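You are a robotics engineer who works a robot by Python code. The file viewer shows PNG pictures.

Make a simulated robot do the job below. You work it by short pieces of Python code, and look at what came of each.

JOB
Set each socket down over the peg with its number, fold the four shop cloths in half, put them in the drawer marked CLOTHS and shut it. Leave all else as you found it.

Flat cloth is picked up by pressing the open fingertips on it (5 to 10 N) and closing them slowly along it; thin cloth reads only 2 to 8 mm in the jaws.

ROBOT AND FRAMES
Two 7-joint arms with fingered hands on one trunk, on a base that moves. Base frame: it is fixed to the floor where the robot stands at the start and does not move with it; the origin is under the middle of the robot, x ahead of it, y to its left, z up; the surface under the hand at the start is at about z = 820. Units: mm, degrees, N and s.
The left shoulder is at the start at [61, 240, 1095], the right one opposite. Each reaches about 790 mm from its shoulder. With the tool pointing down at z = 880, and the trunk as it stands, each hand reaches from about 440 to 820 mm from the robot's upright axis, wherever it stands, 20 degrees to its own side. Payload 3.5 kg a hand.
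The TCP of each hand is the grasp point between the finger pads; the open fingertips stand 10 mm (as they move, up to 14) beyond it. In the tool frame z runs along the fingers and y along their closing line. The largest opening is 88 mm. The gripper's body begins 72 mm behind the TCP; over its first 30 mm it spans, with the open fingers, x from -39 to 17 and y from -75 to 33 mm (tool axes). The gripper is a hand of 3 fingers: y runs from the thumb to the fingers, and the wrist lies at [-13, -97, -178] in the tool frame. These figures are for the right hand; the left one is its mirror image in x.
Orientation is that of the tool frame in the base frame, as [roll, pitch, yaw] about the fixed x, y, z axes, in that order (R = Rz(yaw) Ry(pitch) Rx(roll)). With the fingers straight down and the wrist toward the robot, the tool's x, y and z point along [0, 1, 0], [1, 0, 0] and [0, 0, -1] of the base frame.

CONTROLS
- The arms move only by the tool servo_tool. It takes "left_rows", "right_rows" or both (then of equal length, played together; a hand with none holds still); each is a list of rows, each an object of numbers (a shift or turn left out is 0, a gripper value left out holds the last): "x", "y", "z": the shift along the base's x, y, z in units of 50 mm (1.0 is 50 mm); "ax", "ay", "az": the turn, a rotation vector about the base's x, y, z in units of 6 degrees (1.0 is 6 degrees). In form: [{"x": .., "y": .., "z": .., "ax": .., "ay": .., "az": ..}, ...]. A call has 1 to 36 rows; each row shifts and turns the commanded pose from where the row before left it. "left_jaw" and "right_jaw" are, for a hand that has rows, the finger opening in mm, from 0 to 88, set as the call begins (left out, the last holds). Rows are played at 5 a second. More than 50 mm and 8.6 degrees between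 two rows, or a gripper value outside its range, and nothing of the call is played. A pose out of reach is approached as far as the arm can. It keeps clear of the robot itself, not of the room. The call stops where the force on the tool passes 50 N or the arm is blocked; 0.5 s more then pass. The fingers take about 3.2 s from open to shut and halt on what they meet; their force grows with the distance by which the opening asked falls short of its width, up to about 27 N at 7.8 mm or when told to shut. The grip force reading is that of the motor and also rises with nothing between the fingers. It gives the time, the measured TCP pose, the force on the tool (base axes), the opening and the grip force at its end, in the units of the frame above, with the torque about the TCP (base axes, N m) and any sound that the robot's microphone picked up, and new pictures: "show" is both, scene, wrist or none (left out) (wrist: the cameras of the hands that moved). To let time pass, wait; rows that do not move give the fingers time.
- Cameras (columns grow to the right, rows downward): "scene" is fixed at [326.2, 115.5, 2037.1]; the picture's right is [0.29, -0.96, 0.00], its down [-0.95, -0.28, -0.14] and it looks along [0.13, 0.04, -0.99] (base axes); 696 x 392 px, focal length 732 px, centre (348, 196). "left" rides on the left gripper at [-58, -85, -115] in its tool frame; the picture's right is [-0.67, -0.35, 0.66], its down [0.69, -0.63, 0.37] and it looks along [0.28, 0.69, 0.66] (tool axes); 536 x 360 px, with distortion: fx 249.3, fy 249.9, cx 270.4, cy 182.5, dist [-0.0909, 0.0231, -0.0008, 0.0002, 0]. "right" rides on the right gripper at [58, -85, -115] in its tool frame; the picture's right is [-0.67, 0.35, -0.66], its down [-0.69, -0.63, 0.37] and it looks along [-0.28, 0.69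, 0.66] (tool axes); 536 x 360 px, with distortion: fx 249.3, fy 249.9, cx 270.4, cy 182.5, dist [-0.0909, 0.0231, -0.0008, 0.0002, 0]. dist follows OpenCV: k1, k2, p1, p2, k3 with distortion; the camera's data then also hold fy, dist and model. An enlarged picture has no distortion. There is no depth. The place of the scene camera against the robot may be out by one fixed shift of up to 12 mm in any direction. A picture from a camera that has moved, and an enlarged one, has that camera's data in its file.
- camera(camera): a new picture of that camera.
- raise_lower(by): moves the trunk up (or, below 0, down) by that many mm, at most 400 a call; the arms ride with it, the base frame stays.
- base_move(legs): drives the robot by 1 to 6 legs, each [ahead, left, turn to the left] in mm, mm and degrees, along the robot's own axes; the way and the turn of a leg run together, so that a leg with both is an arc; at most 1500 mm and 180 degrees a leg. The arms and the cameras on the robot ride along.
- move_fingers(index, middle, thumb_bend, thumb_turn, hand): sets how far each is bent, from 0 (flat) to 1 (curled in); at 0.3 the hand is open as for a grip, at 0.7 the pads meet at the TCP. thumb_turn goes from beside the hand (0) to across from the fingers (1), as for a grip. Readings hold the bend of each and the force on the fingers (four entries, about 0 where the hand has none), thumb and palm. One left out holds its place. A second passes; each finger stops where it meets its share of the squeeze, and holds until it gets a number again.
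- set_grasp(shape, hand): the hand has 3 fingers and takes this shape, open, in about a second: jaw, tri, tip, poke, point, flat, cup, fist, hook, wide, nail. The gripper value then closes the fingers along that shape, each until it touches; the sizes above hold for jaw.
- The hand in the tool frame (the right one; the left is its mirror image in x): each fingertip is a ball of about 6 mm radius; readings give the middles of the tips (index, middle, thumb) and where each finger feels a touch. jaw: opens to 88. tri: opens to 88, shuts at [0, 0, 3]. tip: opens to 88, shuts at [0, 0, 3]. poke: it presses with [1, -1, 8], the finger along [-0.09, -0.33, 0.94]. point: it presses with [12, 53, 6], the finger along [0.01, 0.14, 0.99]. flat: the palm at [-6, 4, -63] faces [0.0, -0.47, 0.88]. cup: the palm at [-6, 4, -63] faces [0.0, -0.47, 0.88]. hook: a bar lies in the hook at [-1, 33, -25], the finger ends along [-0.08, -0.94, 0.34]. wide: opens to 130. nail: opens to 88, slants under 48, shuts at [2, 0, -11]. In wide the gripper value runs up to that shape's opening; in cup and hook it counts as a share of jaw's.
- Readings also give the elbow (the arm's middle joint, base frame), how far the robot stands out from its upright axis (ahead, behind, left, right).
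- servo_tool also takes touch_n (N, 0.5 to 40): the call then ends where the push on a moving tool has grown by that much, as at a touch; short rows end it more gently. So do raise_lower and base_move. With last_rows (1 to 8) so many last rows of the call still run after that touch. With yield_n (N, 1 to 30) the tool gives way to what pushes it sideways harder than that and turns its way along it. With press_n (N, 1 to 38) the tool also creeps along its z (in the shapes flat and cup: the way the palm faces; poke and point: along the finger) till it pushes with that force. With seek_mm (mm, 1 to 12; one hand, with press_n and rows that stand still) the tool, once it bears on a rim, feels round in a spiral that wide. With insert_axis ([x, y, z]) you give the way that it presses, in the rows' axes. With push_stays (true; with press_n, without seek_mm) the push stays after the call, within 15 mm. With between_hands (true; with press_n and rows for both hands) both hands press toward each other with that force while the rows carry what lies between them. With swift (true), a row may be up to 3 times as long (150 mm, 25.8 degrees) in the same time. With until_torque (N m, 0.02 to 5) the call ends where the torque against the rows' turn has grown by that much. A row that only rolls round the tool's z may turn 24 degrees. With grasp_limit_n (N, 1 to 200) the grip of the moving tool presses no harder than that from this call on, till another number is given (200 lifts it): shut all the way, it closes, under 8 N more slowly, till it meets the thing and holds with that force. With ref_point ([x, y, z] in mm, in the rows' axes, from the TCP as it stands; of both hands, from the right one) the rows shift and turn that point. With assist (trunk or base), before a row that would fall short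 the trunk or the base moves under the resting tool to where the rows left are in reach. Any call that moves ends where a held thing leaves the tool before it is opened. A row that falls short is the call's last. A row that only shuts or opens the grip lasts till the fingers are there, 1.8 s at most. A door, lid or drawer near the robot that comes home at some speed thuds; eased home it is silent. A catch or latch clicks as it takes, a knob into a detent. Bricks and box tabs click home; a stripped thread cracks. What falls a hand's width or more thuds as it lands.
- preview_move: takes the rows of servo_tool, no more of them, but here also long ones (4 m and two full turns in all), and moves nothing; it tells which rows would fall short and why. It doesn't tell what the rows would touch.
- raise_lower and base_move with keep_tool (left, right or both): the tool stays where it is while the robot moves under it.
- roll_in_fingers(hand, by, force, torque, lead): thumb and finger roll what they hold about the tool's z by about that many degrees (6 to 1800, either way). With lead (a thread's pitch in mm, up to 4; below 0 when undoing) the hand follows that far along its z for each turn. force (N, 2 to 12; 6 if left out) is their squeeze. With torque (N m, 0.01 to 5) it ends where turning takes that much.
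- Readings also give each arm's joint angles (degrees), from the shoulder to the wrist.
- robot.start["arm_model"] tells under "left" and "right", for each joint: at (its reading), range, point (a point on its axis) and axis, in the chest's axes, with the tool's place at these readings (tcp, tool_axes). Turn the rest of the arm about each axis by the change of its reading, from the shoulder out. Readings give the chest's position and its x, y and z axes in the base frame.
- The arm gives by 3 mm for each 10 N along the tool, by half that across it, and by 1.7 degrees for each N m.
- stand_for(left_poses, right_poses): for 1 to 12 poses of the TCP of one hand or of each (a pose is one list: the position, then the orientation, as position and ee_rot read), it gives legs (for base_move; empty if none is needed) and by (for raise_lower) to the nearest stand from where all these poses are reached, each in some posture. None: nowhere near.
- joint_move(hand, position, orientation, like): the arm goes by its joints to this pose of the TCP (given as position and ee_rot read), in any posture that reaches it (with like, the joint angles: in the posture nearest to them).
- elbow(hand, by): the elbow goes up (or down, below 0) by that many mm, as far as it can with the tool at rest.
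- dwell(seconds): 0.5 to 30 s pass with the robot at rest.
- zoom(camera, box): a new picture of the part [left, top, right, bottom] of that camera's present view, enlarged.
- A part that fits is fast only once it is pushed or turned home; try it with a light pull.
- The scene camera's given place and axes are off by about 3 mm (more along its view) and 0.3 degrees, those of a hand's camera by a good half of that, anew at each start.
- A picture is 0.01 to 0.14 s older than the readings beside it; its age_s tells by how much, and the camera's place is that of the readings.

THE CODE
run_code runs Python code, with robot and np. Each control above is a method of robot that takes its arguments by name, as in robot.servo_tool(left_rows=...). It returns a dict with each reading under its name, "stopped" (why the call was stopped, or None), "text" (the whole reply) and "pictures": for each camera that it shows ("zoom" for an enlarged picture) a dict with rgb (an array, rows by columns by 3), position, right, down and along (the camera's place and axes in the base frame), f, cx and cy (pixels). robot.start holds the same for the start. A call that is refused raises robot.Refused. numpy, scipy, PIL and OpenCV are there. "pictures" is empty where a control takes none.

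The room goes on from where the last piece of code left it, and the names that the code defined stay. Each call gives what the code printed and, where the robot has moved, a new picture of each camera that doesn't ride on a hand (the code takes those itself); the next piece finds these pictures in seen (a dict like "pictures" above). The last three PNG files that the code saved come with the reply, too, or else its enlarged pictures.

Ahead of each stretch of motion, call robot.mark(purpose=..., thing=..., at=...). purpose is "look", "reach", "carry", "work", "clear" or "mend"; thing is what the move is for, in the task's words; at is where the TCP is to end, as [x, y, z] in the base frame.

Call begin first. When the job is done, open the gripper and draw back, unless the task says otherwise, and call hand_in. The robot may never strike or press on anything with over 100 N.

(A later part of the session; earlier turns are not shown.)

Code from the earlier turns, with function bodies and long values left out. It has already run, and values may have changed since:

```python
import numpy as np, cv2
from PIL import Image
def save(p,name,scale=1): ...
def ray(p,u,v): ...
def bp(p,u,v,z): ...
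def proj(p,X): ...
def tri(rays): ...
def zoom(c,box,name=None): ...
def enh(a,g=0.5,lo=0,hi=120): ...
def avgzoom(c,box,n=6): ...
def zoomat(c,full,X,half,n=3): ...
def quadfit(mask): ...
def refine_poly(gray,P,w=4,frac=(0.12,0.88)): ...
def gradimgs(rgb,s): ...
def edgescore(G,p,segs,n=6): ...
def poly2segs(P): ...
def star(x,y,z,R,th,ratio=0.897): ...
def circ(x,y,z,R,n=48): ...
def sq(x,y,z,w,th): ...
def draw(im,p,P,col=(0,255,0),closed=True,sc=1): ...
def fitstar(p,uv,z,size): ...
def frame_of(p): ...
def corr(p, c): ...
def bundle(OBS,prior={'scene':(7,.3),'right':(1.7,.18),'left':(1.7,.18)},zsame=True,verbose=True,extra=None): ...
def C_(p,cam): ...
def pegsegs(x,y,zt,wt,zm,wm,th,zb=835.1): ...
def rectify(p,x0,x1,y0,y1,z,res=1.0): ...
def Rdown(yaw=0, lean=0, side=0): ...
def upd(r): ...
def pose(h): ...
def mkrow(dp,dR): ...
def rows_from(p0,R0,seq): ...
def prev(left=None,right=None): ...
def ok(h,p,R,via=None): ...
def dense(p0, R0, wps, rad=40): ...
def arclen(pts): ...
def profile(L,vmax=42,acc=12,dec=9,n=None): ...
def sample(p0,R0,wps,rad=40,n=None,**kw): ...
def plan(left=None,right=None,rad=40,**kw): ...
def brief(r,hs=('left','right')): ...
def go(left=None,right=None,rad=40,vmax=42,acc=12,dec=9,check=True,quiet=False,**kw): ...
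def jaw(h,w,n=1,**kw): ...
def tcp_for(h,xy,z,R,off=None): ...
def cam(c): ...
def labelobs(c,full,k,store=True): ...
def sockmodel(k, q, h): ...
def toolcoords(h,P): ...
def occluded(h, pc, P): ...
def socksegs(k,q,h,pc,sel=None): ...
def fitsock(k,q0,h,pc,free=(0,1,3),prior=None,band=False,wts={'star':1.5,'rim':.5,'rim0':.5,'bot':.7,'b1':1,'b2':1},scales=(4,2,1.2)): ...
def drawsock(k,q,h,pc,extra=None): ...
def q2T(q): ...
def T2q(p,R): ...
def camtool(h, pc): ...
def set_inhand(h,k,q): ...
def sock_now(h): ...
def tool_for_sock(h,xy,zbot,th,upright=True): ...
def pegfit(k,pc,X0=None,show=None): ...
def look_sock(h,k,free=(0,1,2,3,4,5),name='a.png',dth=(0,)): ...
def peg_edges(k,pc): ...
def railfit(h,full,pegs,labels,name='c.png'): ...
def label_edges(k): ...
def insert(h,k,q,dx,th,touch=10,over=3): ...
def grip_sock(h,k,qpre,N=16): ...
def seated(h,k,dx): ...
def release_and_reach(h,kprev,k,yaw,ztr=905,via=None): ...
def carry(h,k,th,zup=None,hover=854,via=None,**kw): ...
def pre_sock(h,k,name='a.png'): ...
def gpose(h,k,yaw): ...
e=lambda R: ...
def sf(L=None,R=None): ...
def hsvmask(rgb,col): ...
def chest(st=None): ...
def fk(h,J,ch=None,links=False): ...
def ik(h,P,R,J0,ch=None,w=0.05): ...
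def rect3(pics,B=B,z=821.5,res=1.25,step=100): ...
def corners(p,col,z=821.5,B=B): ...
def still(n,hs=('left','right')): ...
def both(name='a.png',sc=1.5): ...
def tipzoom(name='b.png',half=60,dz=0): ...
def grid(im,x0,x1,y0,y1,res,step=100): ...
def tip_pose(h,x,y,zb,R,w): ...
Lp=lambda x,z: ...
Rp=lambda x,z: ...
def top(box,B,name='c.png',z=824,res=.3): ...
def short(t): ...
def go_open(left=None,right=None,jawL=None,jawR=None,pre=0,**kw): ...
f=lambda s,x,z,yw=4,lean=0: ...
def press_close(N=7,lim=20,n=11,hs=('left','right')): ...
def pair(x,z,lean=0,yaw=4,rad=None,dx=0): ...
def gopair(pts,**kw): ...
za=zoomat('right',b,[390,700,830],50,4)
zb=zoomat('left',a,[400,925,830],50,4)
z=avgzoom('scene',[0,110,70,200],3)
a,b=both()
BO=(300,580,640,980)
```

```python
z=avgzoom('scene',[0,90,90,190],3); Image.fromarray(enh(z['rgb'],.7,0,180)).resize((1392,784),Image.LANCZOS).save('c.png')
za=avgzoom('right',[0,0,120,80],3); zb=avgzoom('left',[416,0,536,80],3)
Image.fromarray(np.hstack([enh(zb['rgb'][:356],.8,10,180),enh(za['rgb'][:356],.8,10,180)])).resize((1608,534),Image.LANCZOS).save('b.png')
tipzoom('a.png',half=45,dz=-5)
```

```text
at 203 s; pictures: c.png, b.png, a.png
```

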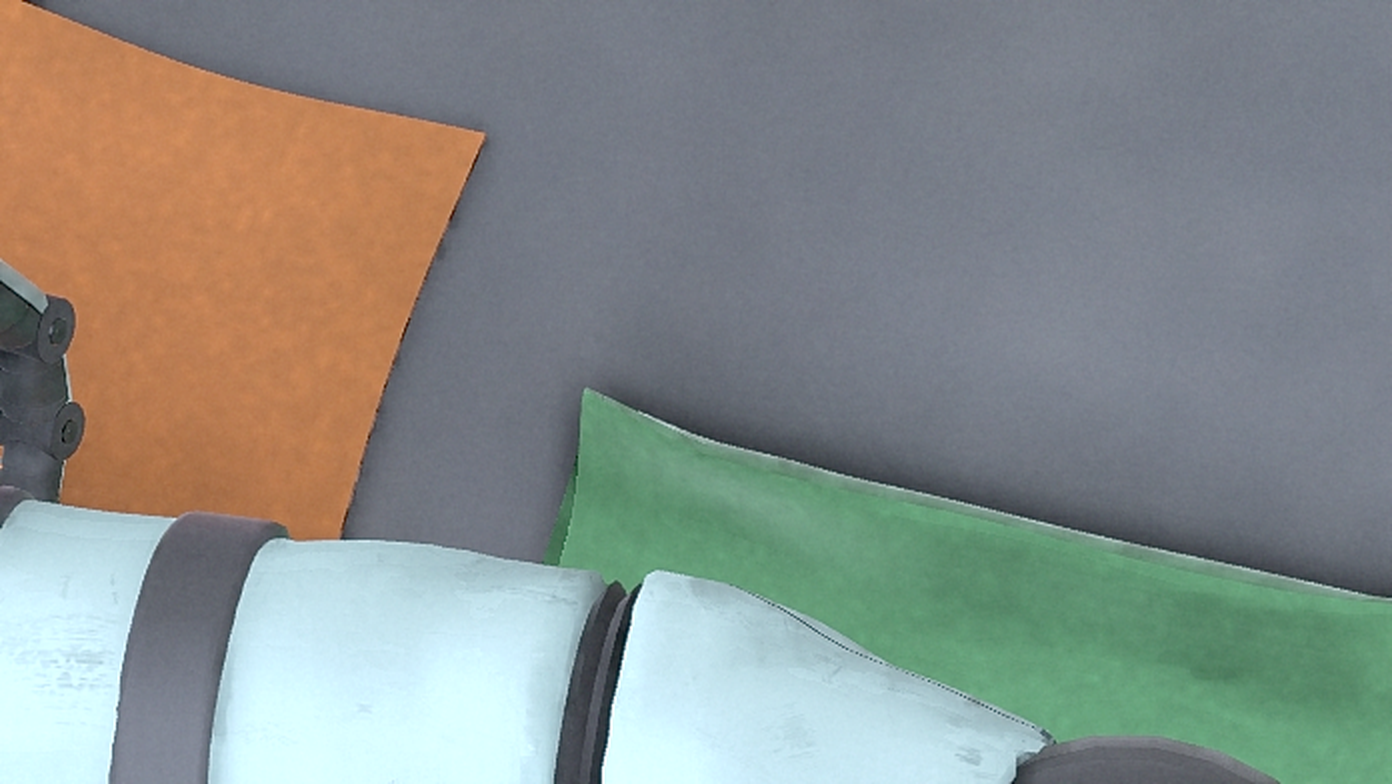

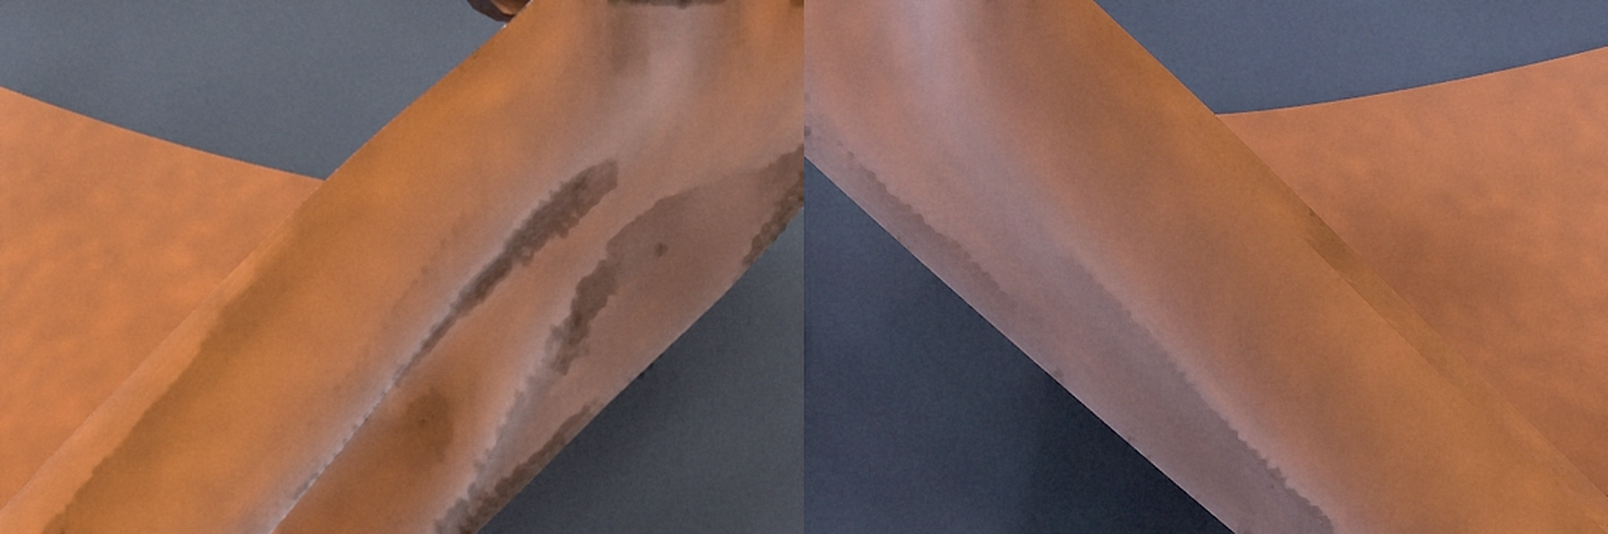

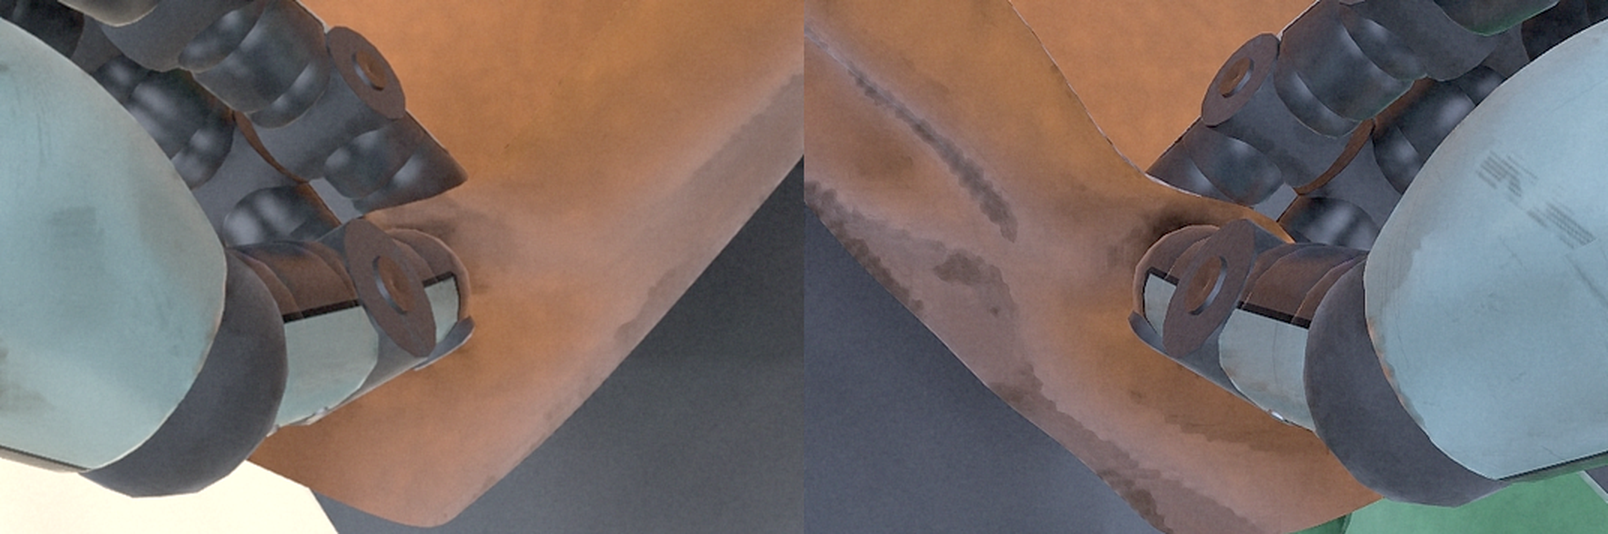

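```python
a,b=both()
print(pose('left'),pose('right'))
```

```text
(array([385.3, 900.6, 912.7]), Rotation.from_matrix(array([[ 0.06975637,  0.97610028, -0.20582101],
                            [ 0.99756253, -0.06861635,  0.01268042],
                            [-0.00174533, -0.20620387, -0.97850749]]))) (array([384.2, 720.7, 910.9]), Rotation.from_matrix(array([[-0.0662735 ,  0.97568204, -0.20893151],
                            [ 0.99779539,  0.06407141, -0.01729784],
                            [-0.00349065, -0.20961729, -0.97777728]])))
at 203 s; pictures: a.png
```

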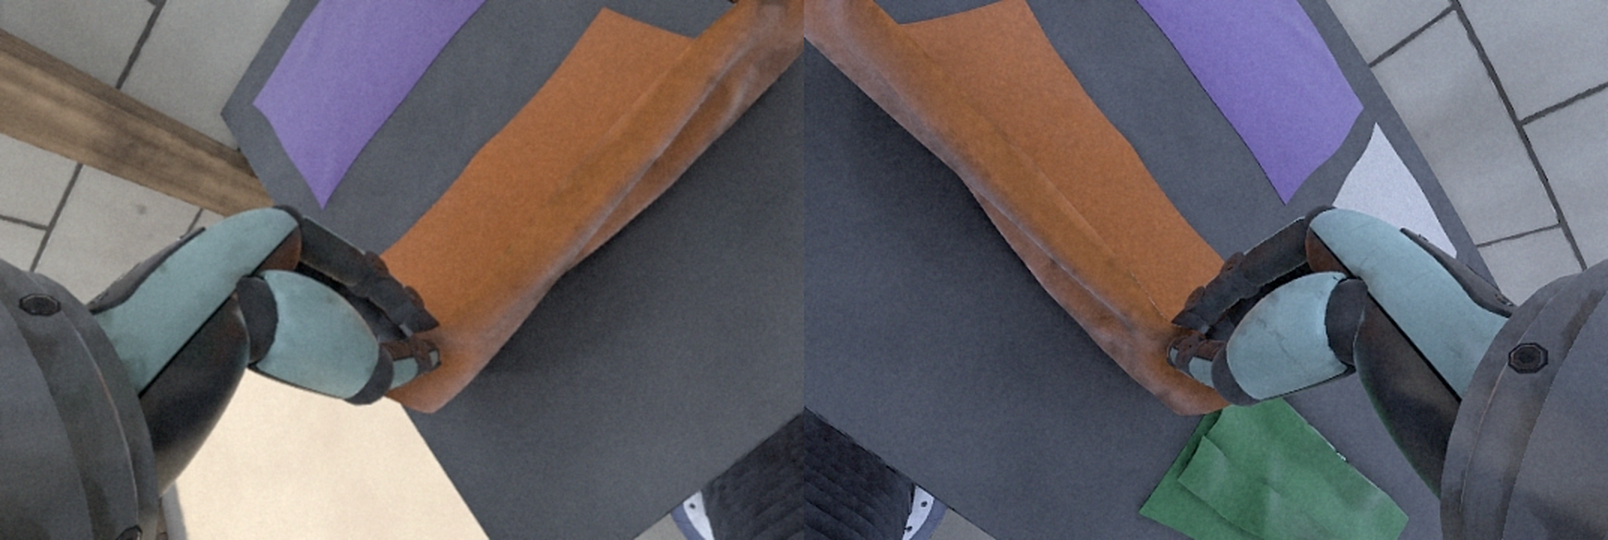

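```python
s=cam('scene')
Image.fromarray(enh(s['rgb'],.8,0,220)).resize((1392,784),Image.LANCZOS).save('c.png')
tipzoom('b.png',70)
```

```text
at 203 s; pictures: c.png, b.png
```

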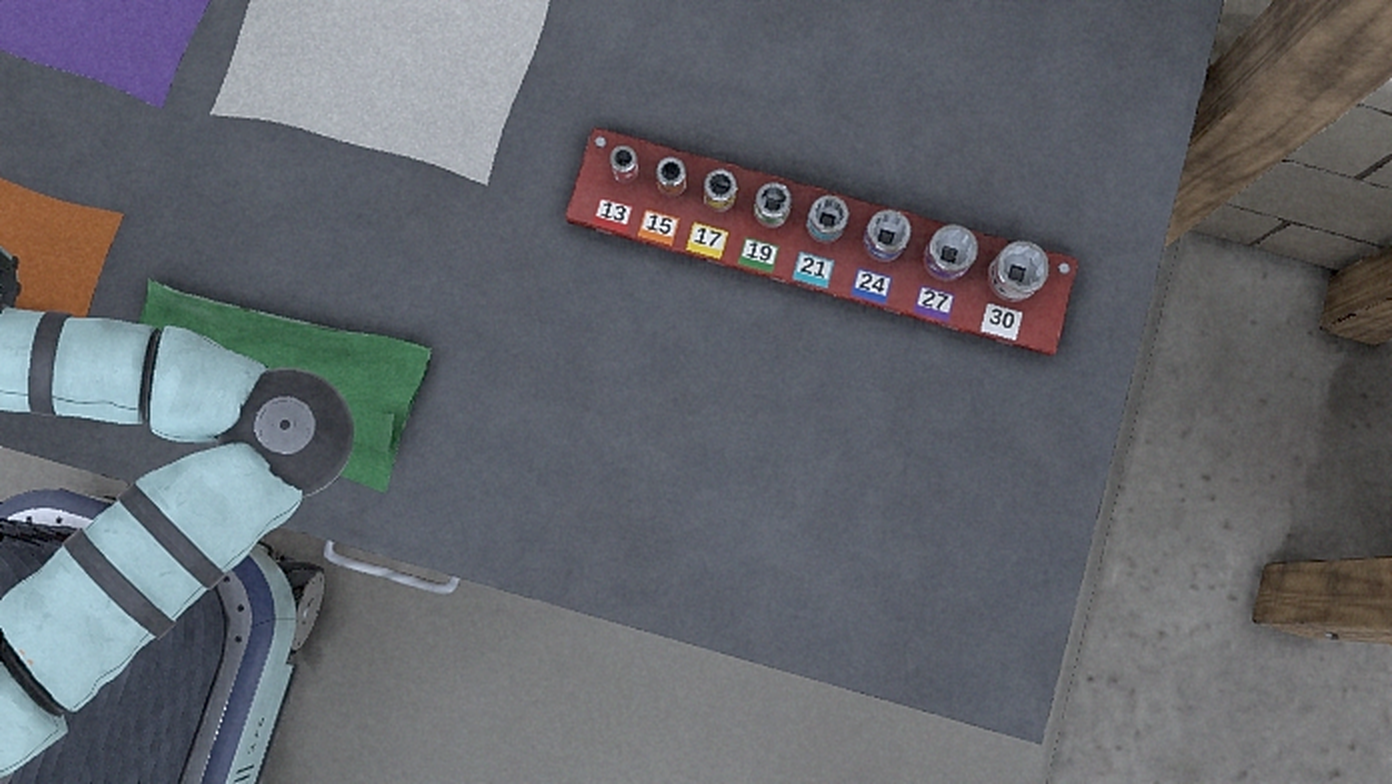

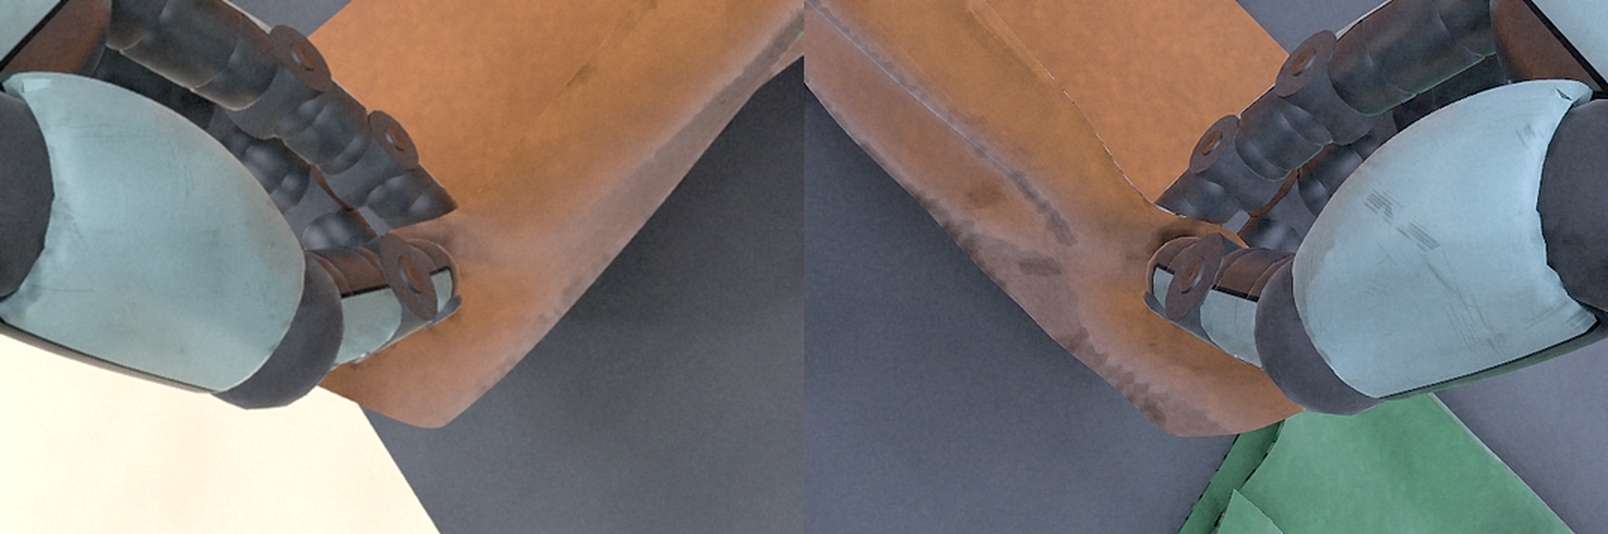

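```python
robot.mark(purpose='work',thing='orange shop cloth',at=[443,811,846])
r=gopair([pair(386,893,-8),pair(410,877,2),pair(433,860,12),pair(443,846,15)],rad=20,vmax=12,acc=5,dec=4)
a,b=both(); tipzoom('b.png',70)
s=cam('scene'); 
Image.fromarray(enh(rect3([a,b],B=(320,600,650,980),z=824,res=.6,step=50),.7,0,200)).save('c.png')
```

```text
t 206.8 stopped: None
  left [442.9, 901.2, 845.2] [165.4, -0.1, 86.0] F [-1.3, -1.2, 2.3] w 3.0 gf 14.7 J [53.8, 44.6, -58.8, 137.1, 50.1, -121.3, 119.3]
  right [443.0, 721.0, 844.4] [165.0, 0.0, 94.1] F [-0.4, 1.1, 1.6] w 3.0 gf 14.1 J [55.4, 45.1, -60.9, 137.2, 50.1, -121.6, 121.8]
  > left joints allow a turn about the tool's z of: [330.0, -60.0]
  > right joints allow a turn about the tool's z of: [60.0, -330.0]
at 207 s; pictures: scene, a.png, b.png, c.png
```

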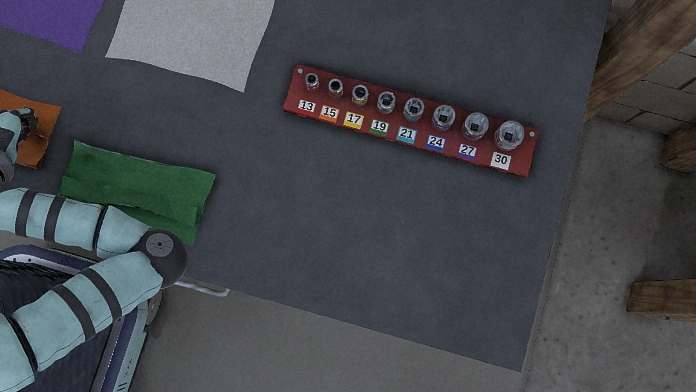

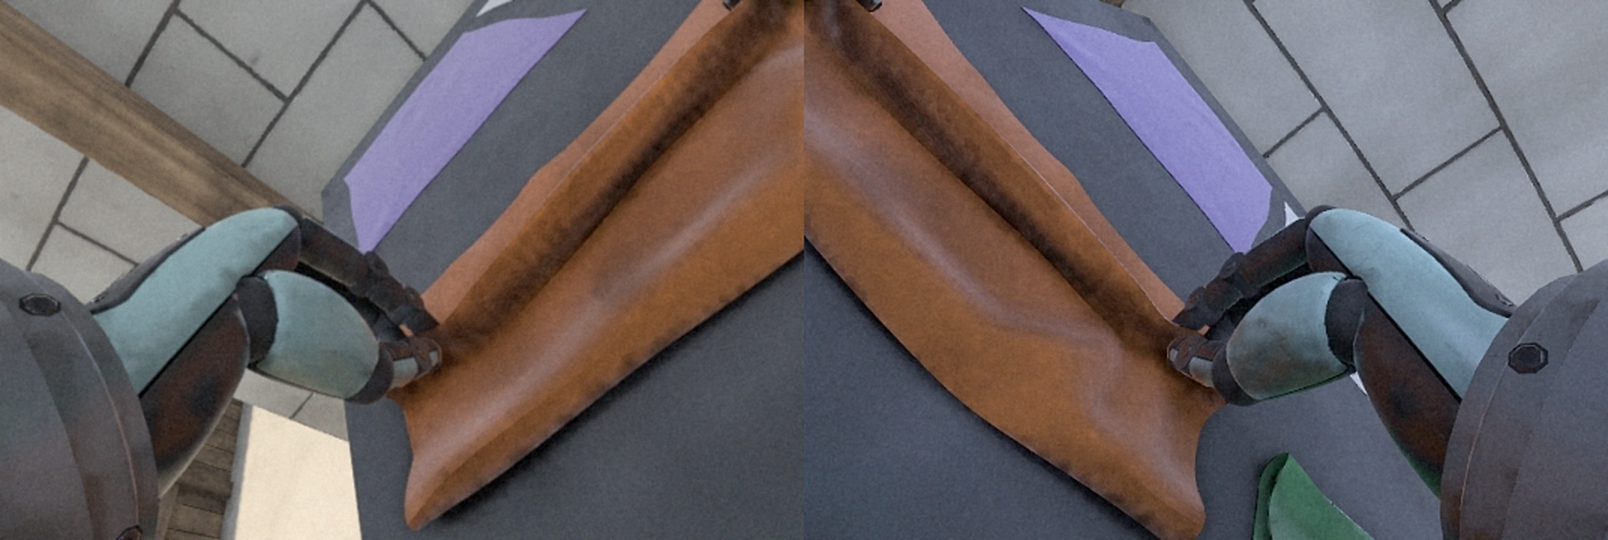

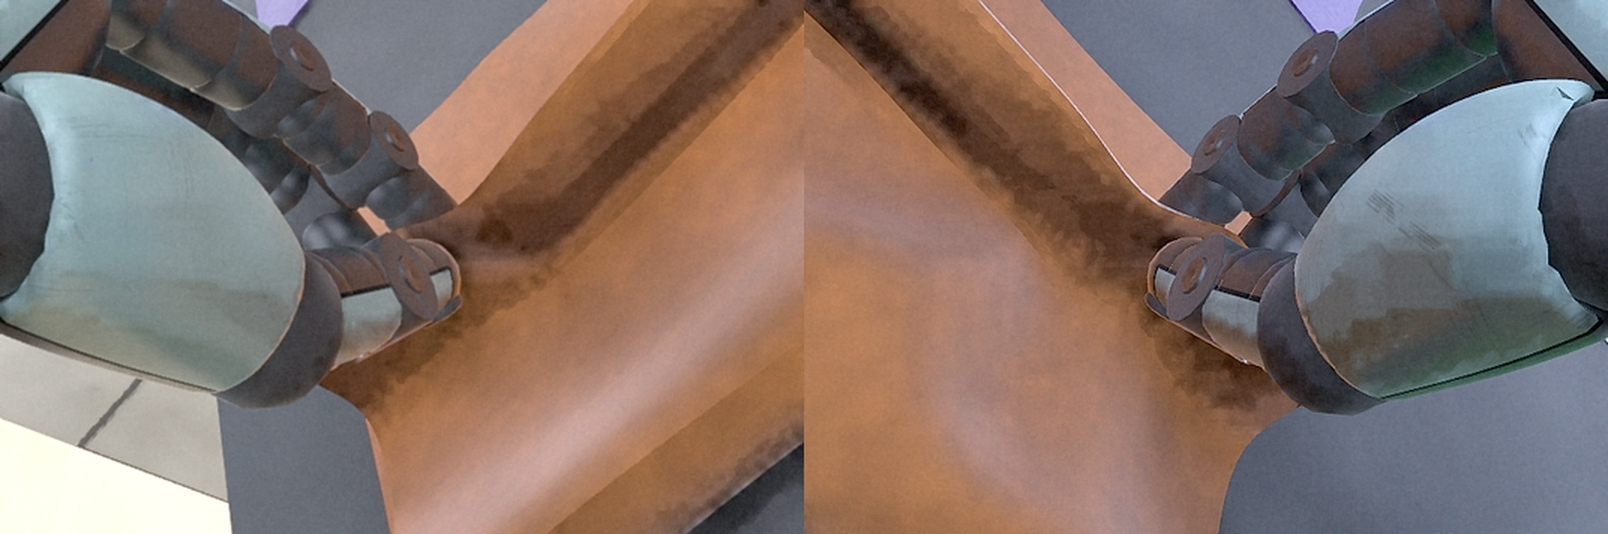

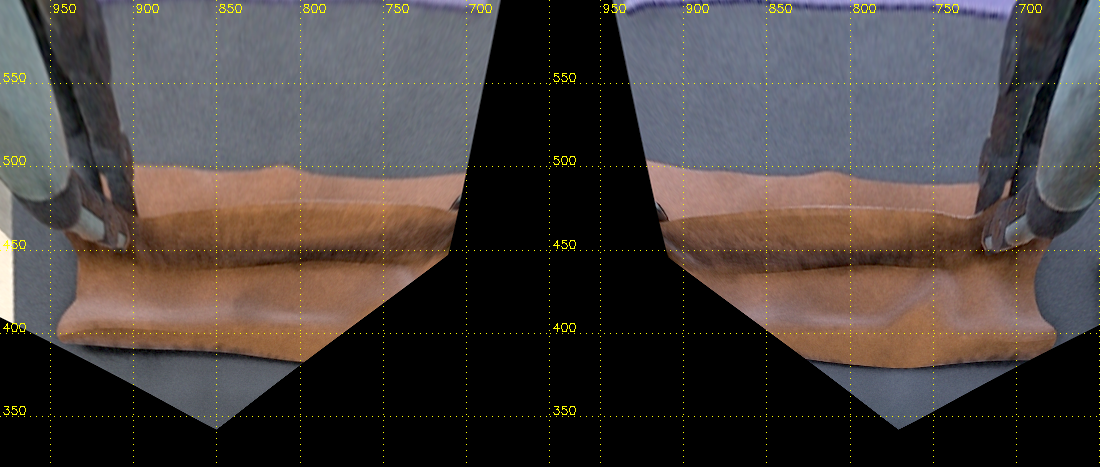

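```python
zz=avgzoom('scene',[0,90,116,180],4)
Image.fromarray(enh(zz['rgb'],.7,0,200)).resize((zz['rgb'].shape[1]*2,zz['rgb'].shape[0]*2),Image.LANCZOS).save('a.png')
Image.fromarray(enh(rect3([C_(zz,'scene')],(340,540,640,790),z=828,res=.25,step=20),.7,0,200)).save('c.png')
ims=[]
for h in('left','right'):
    full=cam(h); p0,R=pose(h); z=zoomat(h,full,p0,32,3); ims.append(enh(z['rgb'][:356],.6,0,200))
Image.fromarray(np.hstack(ims)).resize((1608,534),Image.LANCZOS).save('b.png')
```

```text
at 207 s; pictures: a.png, c.png, b.png
```

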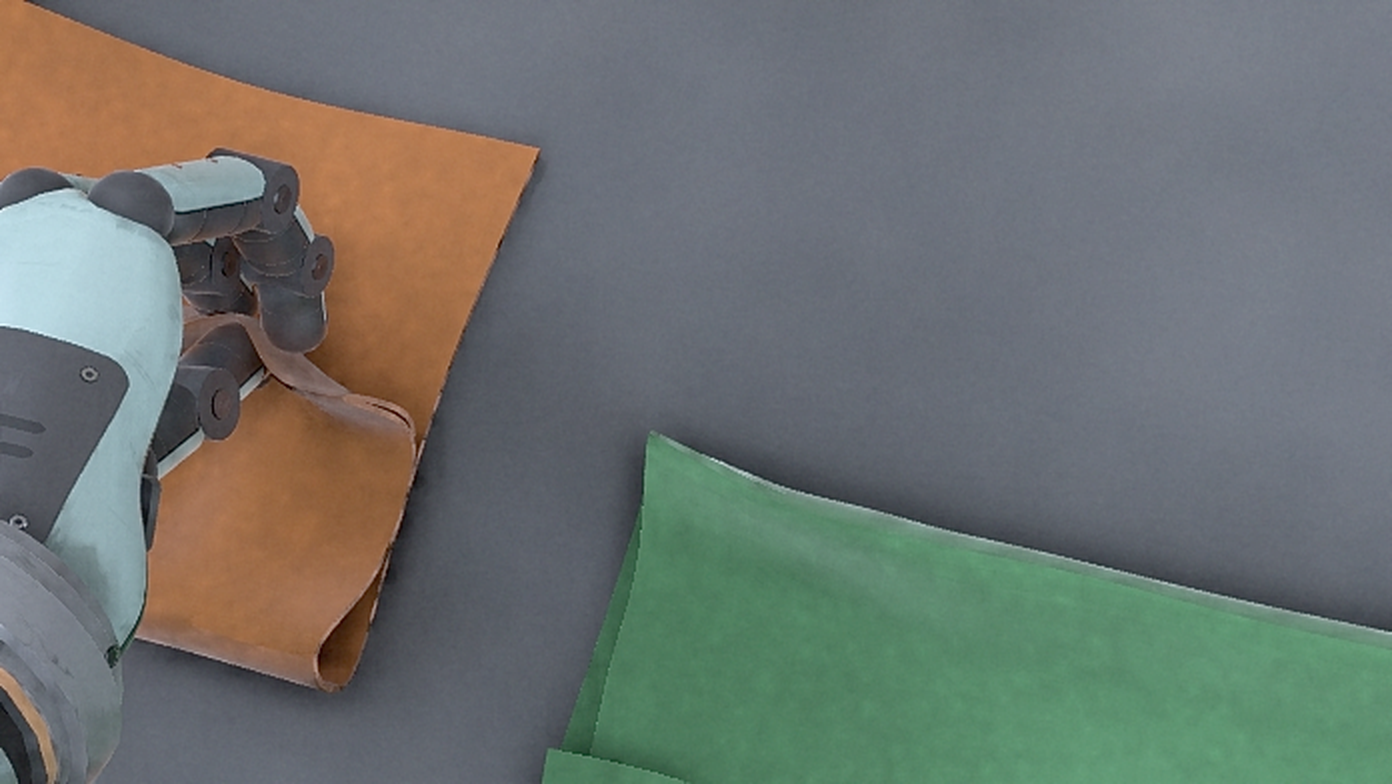

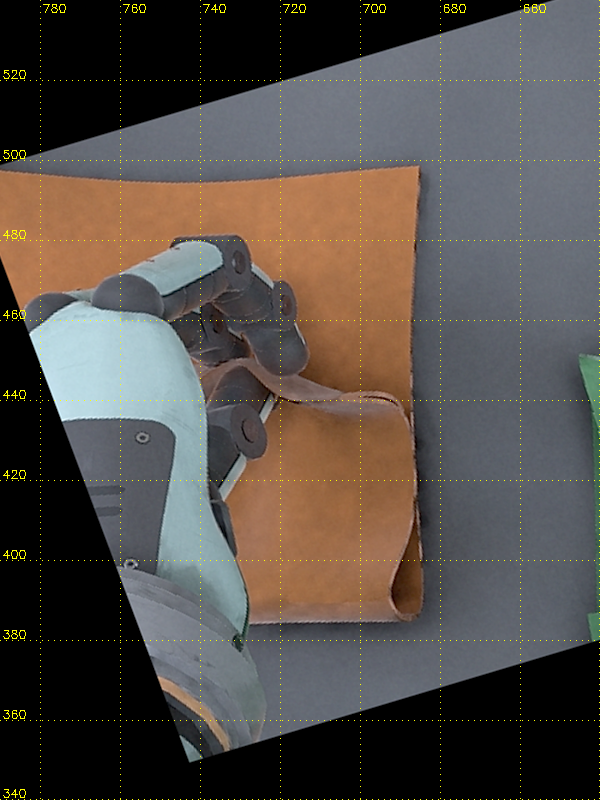

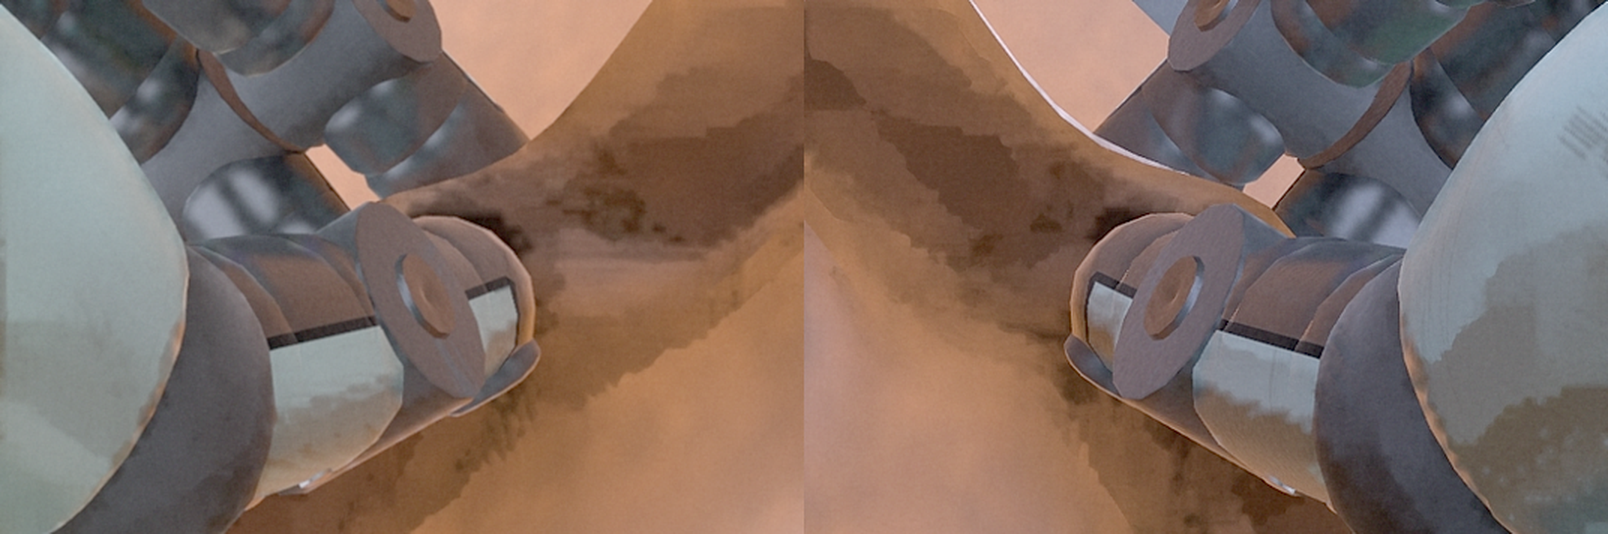

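```python
zz=avgzoom('scene',[0,90,116,180],10)
im=enh(zz['rgb'],.6,0,200)
print(im.shape)
Image.fromarray(im[150:360,110:250]).resize((140*6,210*6),Image.BICUBIC).save('a.png')
```

```text
(392, 696, 3)
at 207 s; pictures: a.png
```

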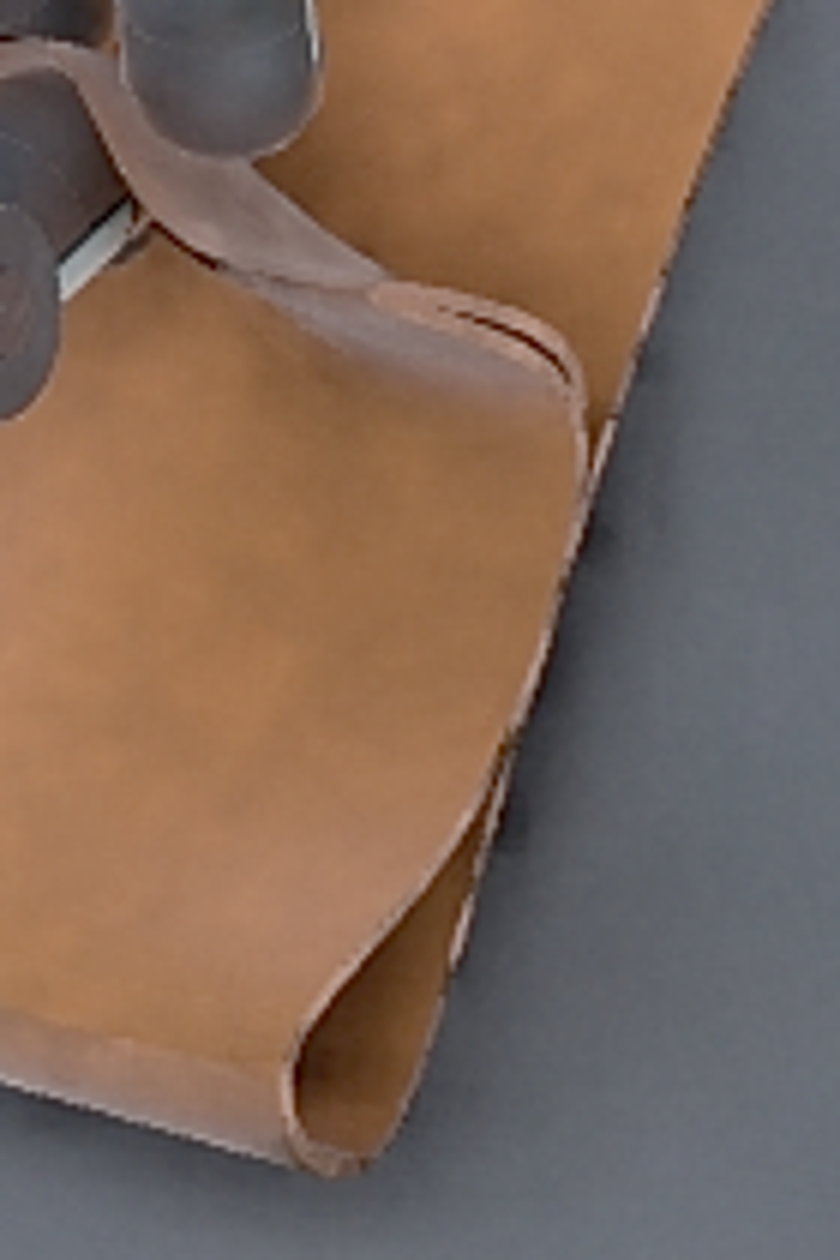

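```python
zc=C_(zz,'scene')
pts=[(770,0),(615,415),(510,760),(455,965),(420,1080),(365,1165),(330,1170),(290,1130),(290,1060),(350,960),(430,880),(500,750),(545,640),(583,480),(578,400),(540,370),(450,320),(375,290),(470,295),(560,335),(585,400),(585,470)]
uv=[(110+u/6,150+v/6) for u,v in pts]
P=[bp(zc,u,v,823) for u,v in uv]
print(np.round(P[:6],1), bp(zc,540/2,148/2,823))
o=np.array(zc['position']); ye=686.0
Q=np.array([o+(p-o)*(ye-o[1])/(p[1]-o[1]) for p in np.array(P)])
d=np.r_[0,np.cumsum(np.linalg.norm(np.diff(Q,axis=0),axis=1))]
print(np.round(np.c_[Q,d],1))
```

```text
[[466.9 689.  823. ]
 [437.8 689.2 823. ]
 [414.2 687.9 823. ]
 [400.4 686.7 823. ]
 [392.6 686.3 823. ]
 [386.3 687.8 823. ]] [499.34655584 687.43590589 823.        ]
[[466.1 686.  829.3   0. ]
 [437.2 686.  829.8  28.9]
 [414.  686.  827.1  52.4]
 [400.3 686.  824.5  66.2]
 [392.6 686.  823.6  74. ]
 [386.1 686.  826.8  81.2]
 [385.  686.  831.2  85.8]
 [386.4 686.  838.3  93. ]
 [390.5 686.  841.6  98.3]
 [397.9 686.  838.6 106.3]
 [404.7 686.  831.9 115.9]
 [414.3 686.  828.9 125.9]
 [422.  686.  828.2 133.7]
 [432.4 686.  830.9 144.5]
 [436.9 686.  835.4 150.8]
 [437.5 686.  841.8 157.3]
 [437.7 686.  855.8 171.2]
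 [437.1 686.  866.6 182.1]
 [439.7 686.  854.4 194.6]
 [440.1 686.  840.9 208.1]
 [437.1 686.  834.5 215.1]
 [433.1 686.  831.1 220.4]]
at 207 s; pictures: none, as the robot has not moved
```

```python
robot.mark(purpose='work',thing='orange shop cloth',at=[441,811,847])
r=gopair([pair(441,847,40)],vmax=12,acc=5,dec=4,quiet=True); print(r['stopped'],r['left_position'],r['right_position'],r['left_contact_force'],r['right_contact_force'])
zz=avgzoom('scene',[0,90,116,180],4); im0=enh(zz['rgb'],.7,0,200)
robot.mark(purpose='clear',thing='orange shop cloth',at=[459,811,862])
c,s=np.cos(np.radians(40)),np.sin(np.radians(40))
row=dict(x=23.5*c/8/50,z=23.5*s/8/50)
rows=[row]*8+[dict(x=0)]
r=upd(robot.servo_tool(left_rows=rows,right_rows=rows,left_jaw=50,right_jaw=50)); brief(r)
a,b=both()
zz=avgzoom('scene',[0,90,116,180],4); im1=enh(zz['rgb'],.7,0,200)
Image.fromarray(np.hstack([im0[:,:400],im1[:,:400]])).resize((1600,784),Image.LANCZOS).save('b.png')
Image.fromarray(enh(rect3([a,b],B=(320,600,650,980),z=826,res=.6,step=50),.7,0,200)).save('c.png')
```

```text
None [440.1, 901.3, 848.1] [440.4, 721.2, 845.5] [-1.2, 0.3, 0.8] [-0.7, 0.9, 1.9]
t 212.3 stopped: None
  left [458.4, 900.7, 863.2] [140.1, 0.2, 86.1] F [-2.3, 0.3, 1.0] w 50.2 gf 0.1 J [52.2, 46.4, -72.7, 137.2, 11.1, -114.8, 123.4]
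  right [459.2, 720.9, 861.1] [139.8, 0.0, 94.2] F [0.0, 0.1, 1.1] w 49.2 gf 0.0 J [53.9, 46.5, -75.0, 136.8, 11.8, -116.3, 126.0]
  > left joints allow a turn about the tool's z of: [140.0, -80.0]
  > right joints allow a turn about the tool's z of: [80.0, -140.0]
at 212 s; pictures: scene, a.png, b.png, c.png
```

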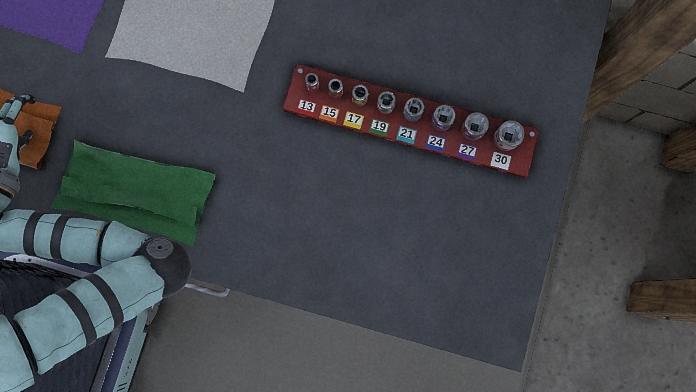

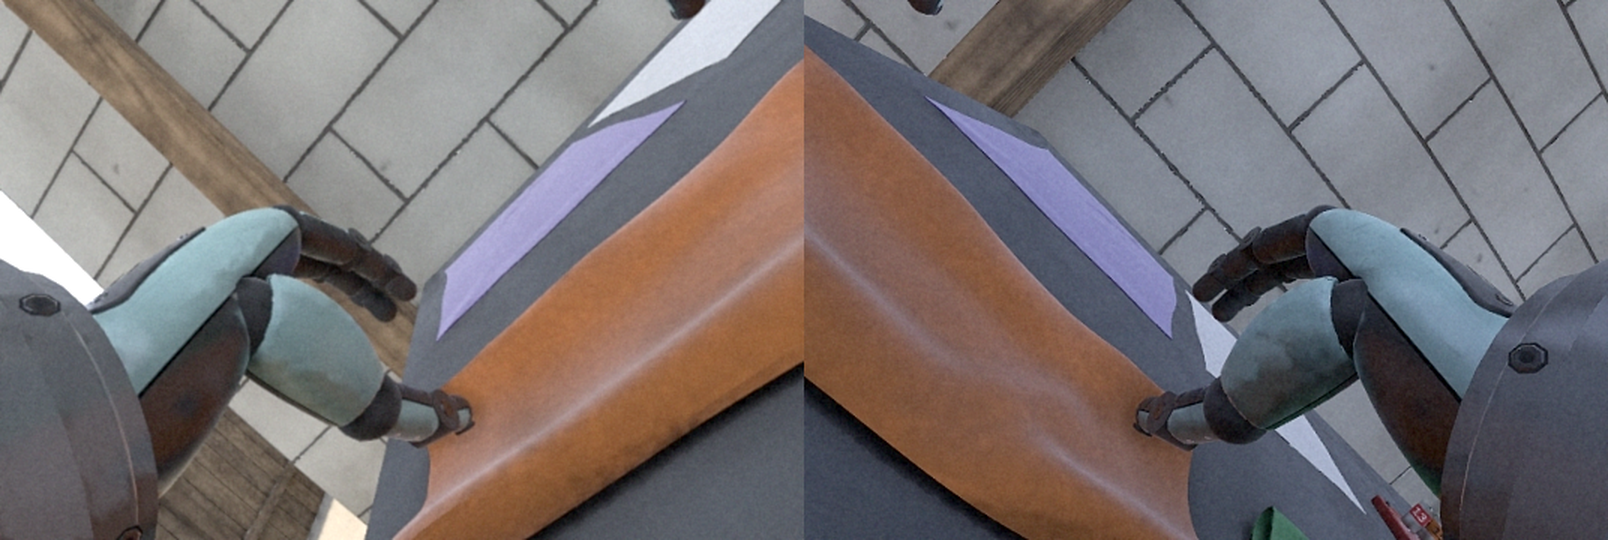

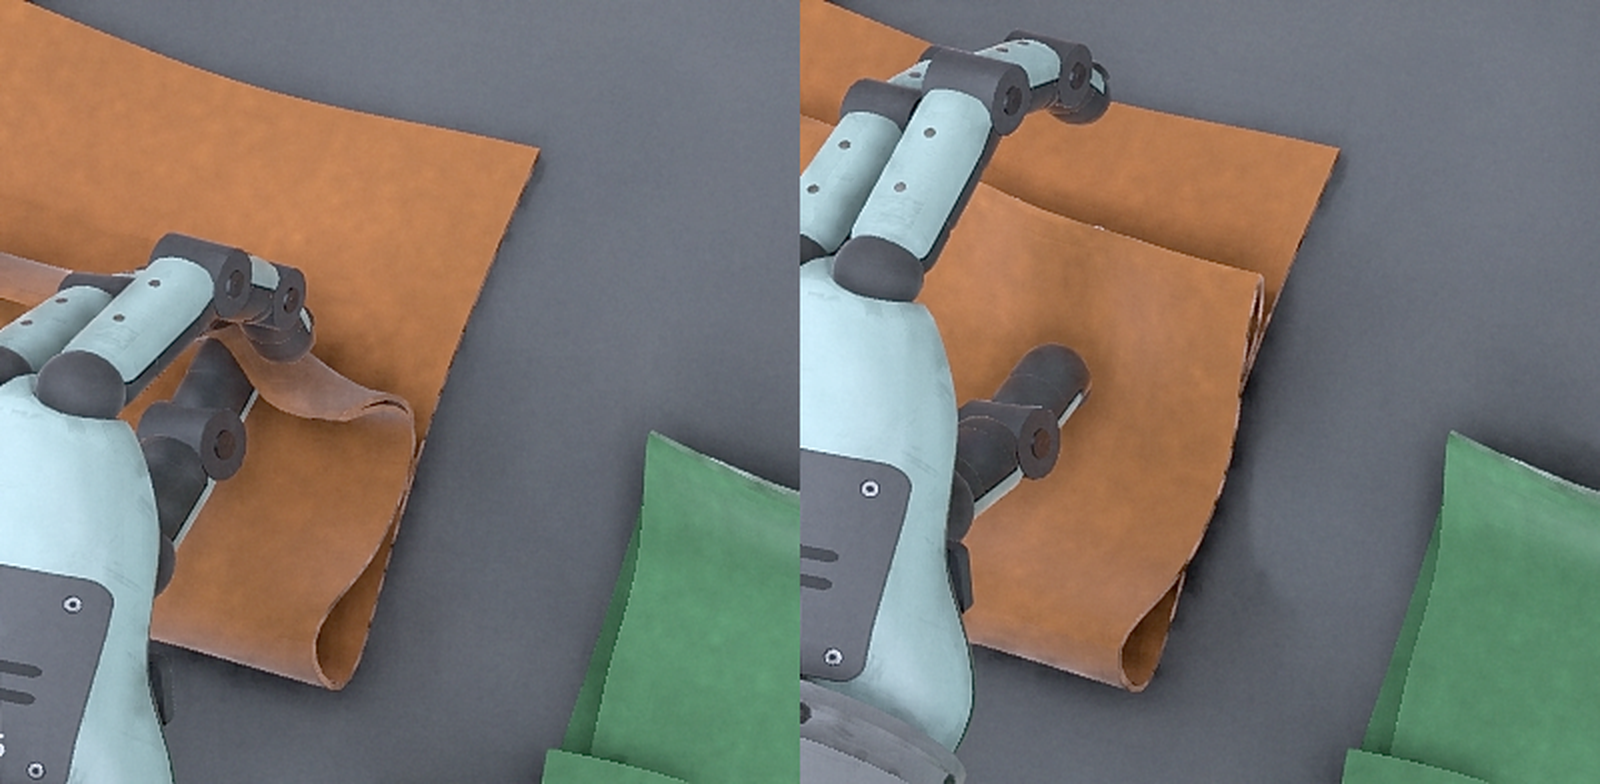

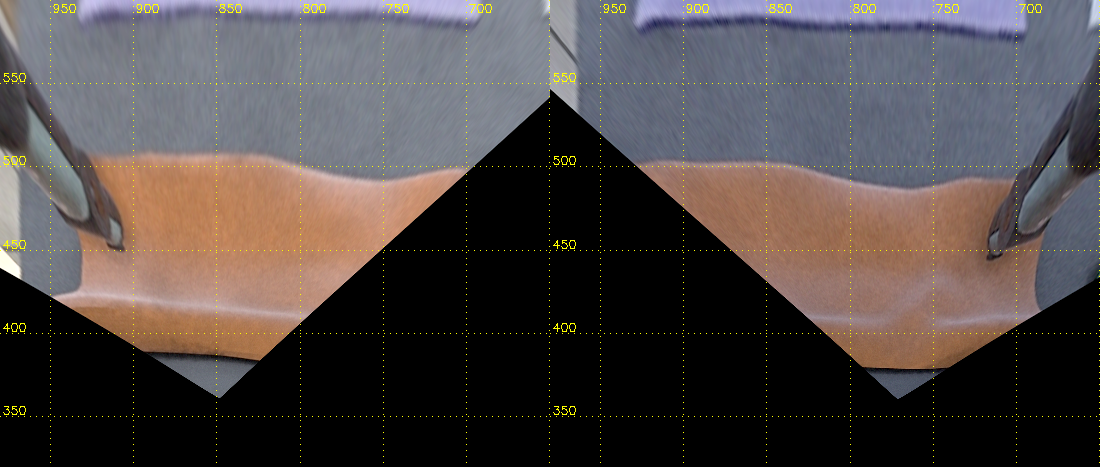

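```python
robot.mark(purpose='mend',thing='orange shop cloth',at=[403,811,836])
pts=[pair(452,880,28),pair(412,878,6,dx=-1.5),pair(403,860,0.6,dx=-1.5),pair(403,837,0.6,dx=-1.5)]
r=go_open(left=[p[0] for p in pts],right=[p[1] for p in pts],jawL=60,jawR=60,rad=20,vmax=16,acc=6,dec=4)
a,b=both()
zz=avgzoom('scene',[0,90,116,180],4); im1=enh(zz['rgb'],.7,0,200)
Image.fromarray(im1).resize((1392,784),Image.LANCZOS).save('b.png')
Image.fromarray(enh(rect3([a,b],B=(320,600,650,980),z=826,res=.6,step=50),.7,0,200)).save('c.png')
```

```text
t 216.3 stopped: None
  left [405.4, 901.3, 837.0] [179.0, -0.3, 85.7] F [-0.8, 0.8, 3.2] w 62.0 gf 0.0 J [49.7, 39.3, -50.0, 138.0, 72.3, -135.9, 122.8]
  right [401.8, 721.0, 835.6] [179.3, 0.2, 93.7] F [-1.1, 1.3, 0.7] w 60.1 gf 0.0 J [49.6, 38.4, -50.7, 138.2, 73.8, -139.0, 126.3]
  > left joints allow a turn about the tool's z of: [330.0, -10.0]
  > right joints allow a turn about the tool's z of: [10.0, -330.0]
at 216 s; pictures: scene, a.png, b.png, c.png
```

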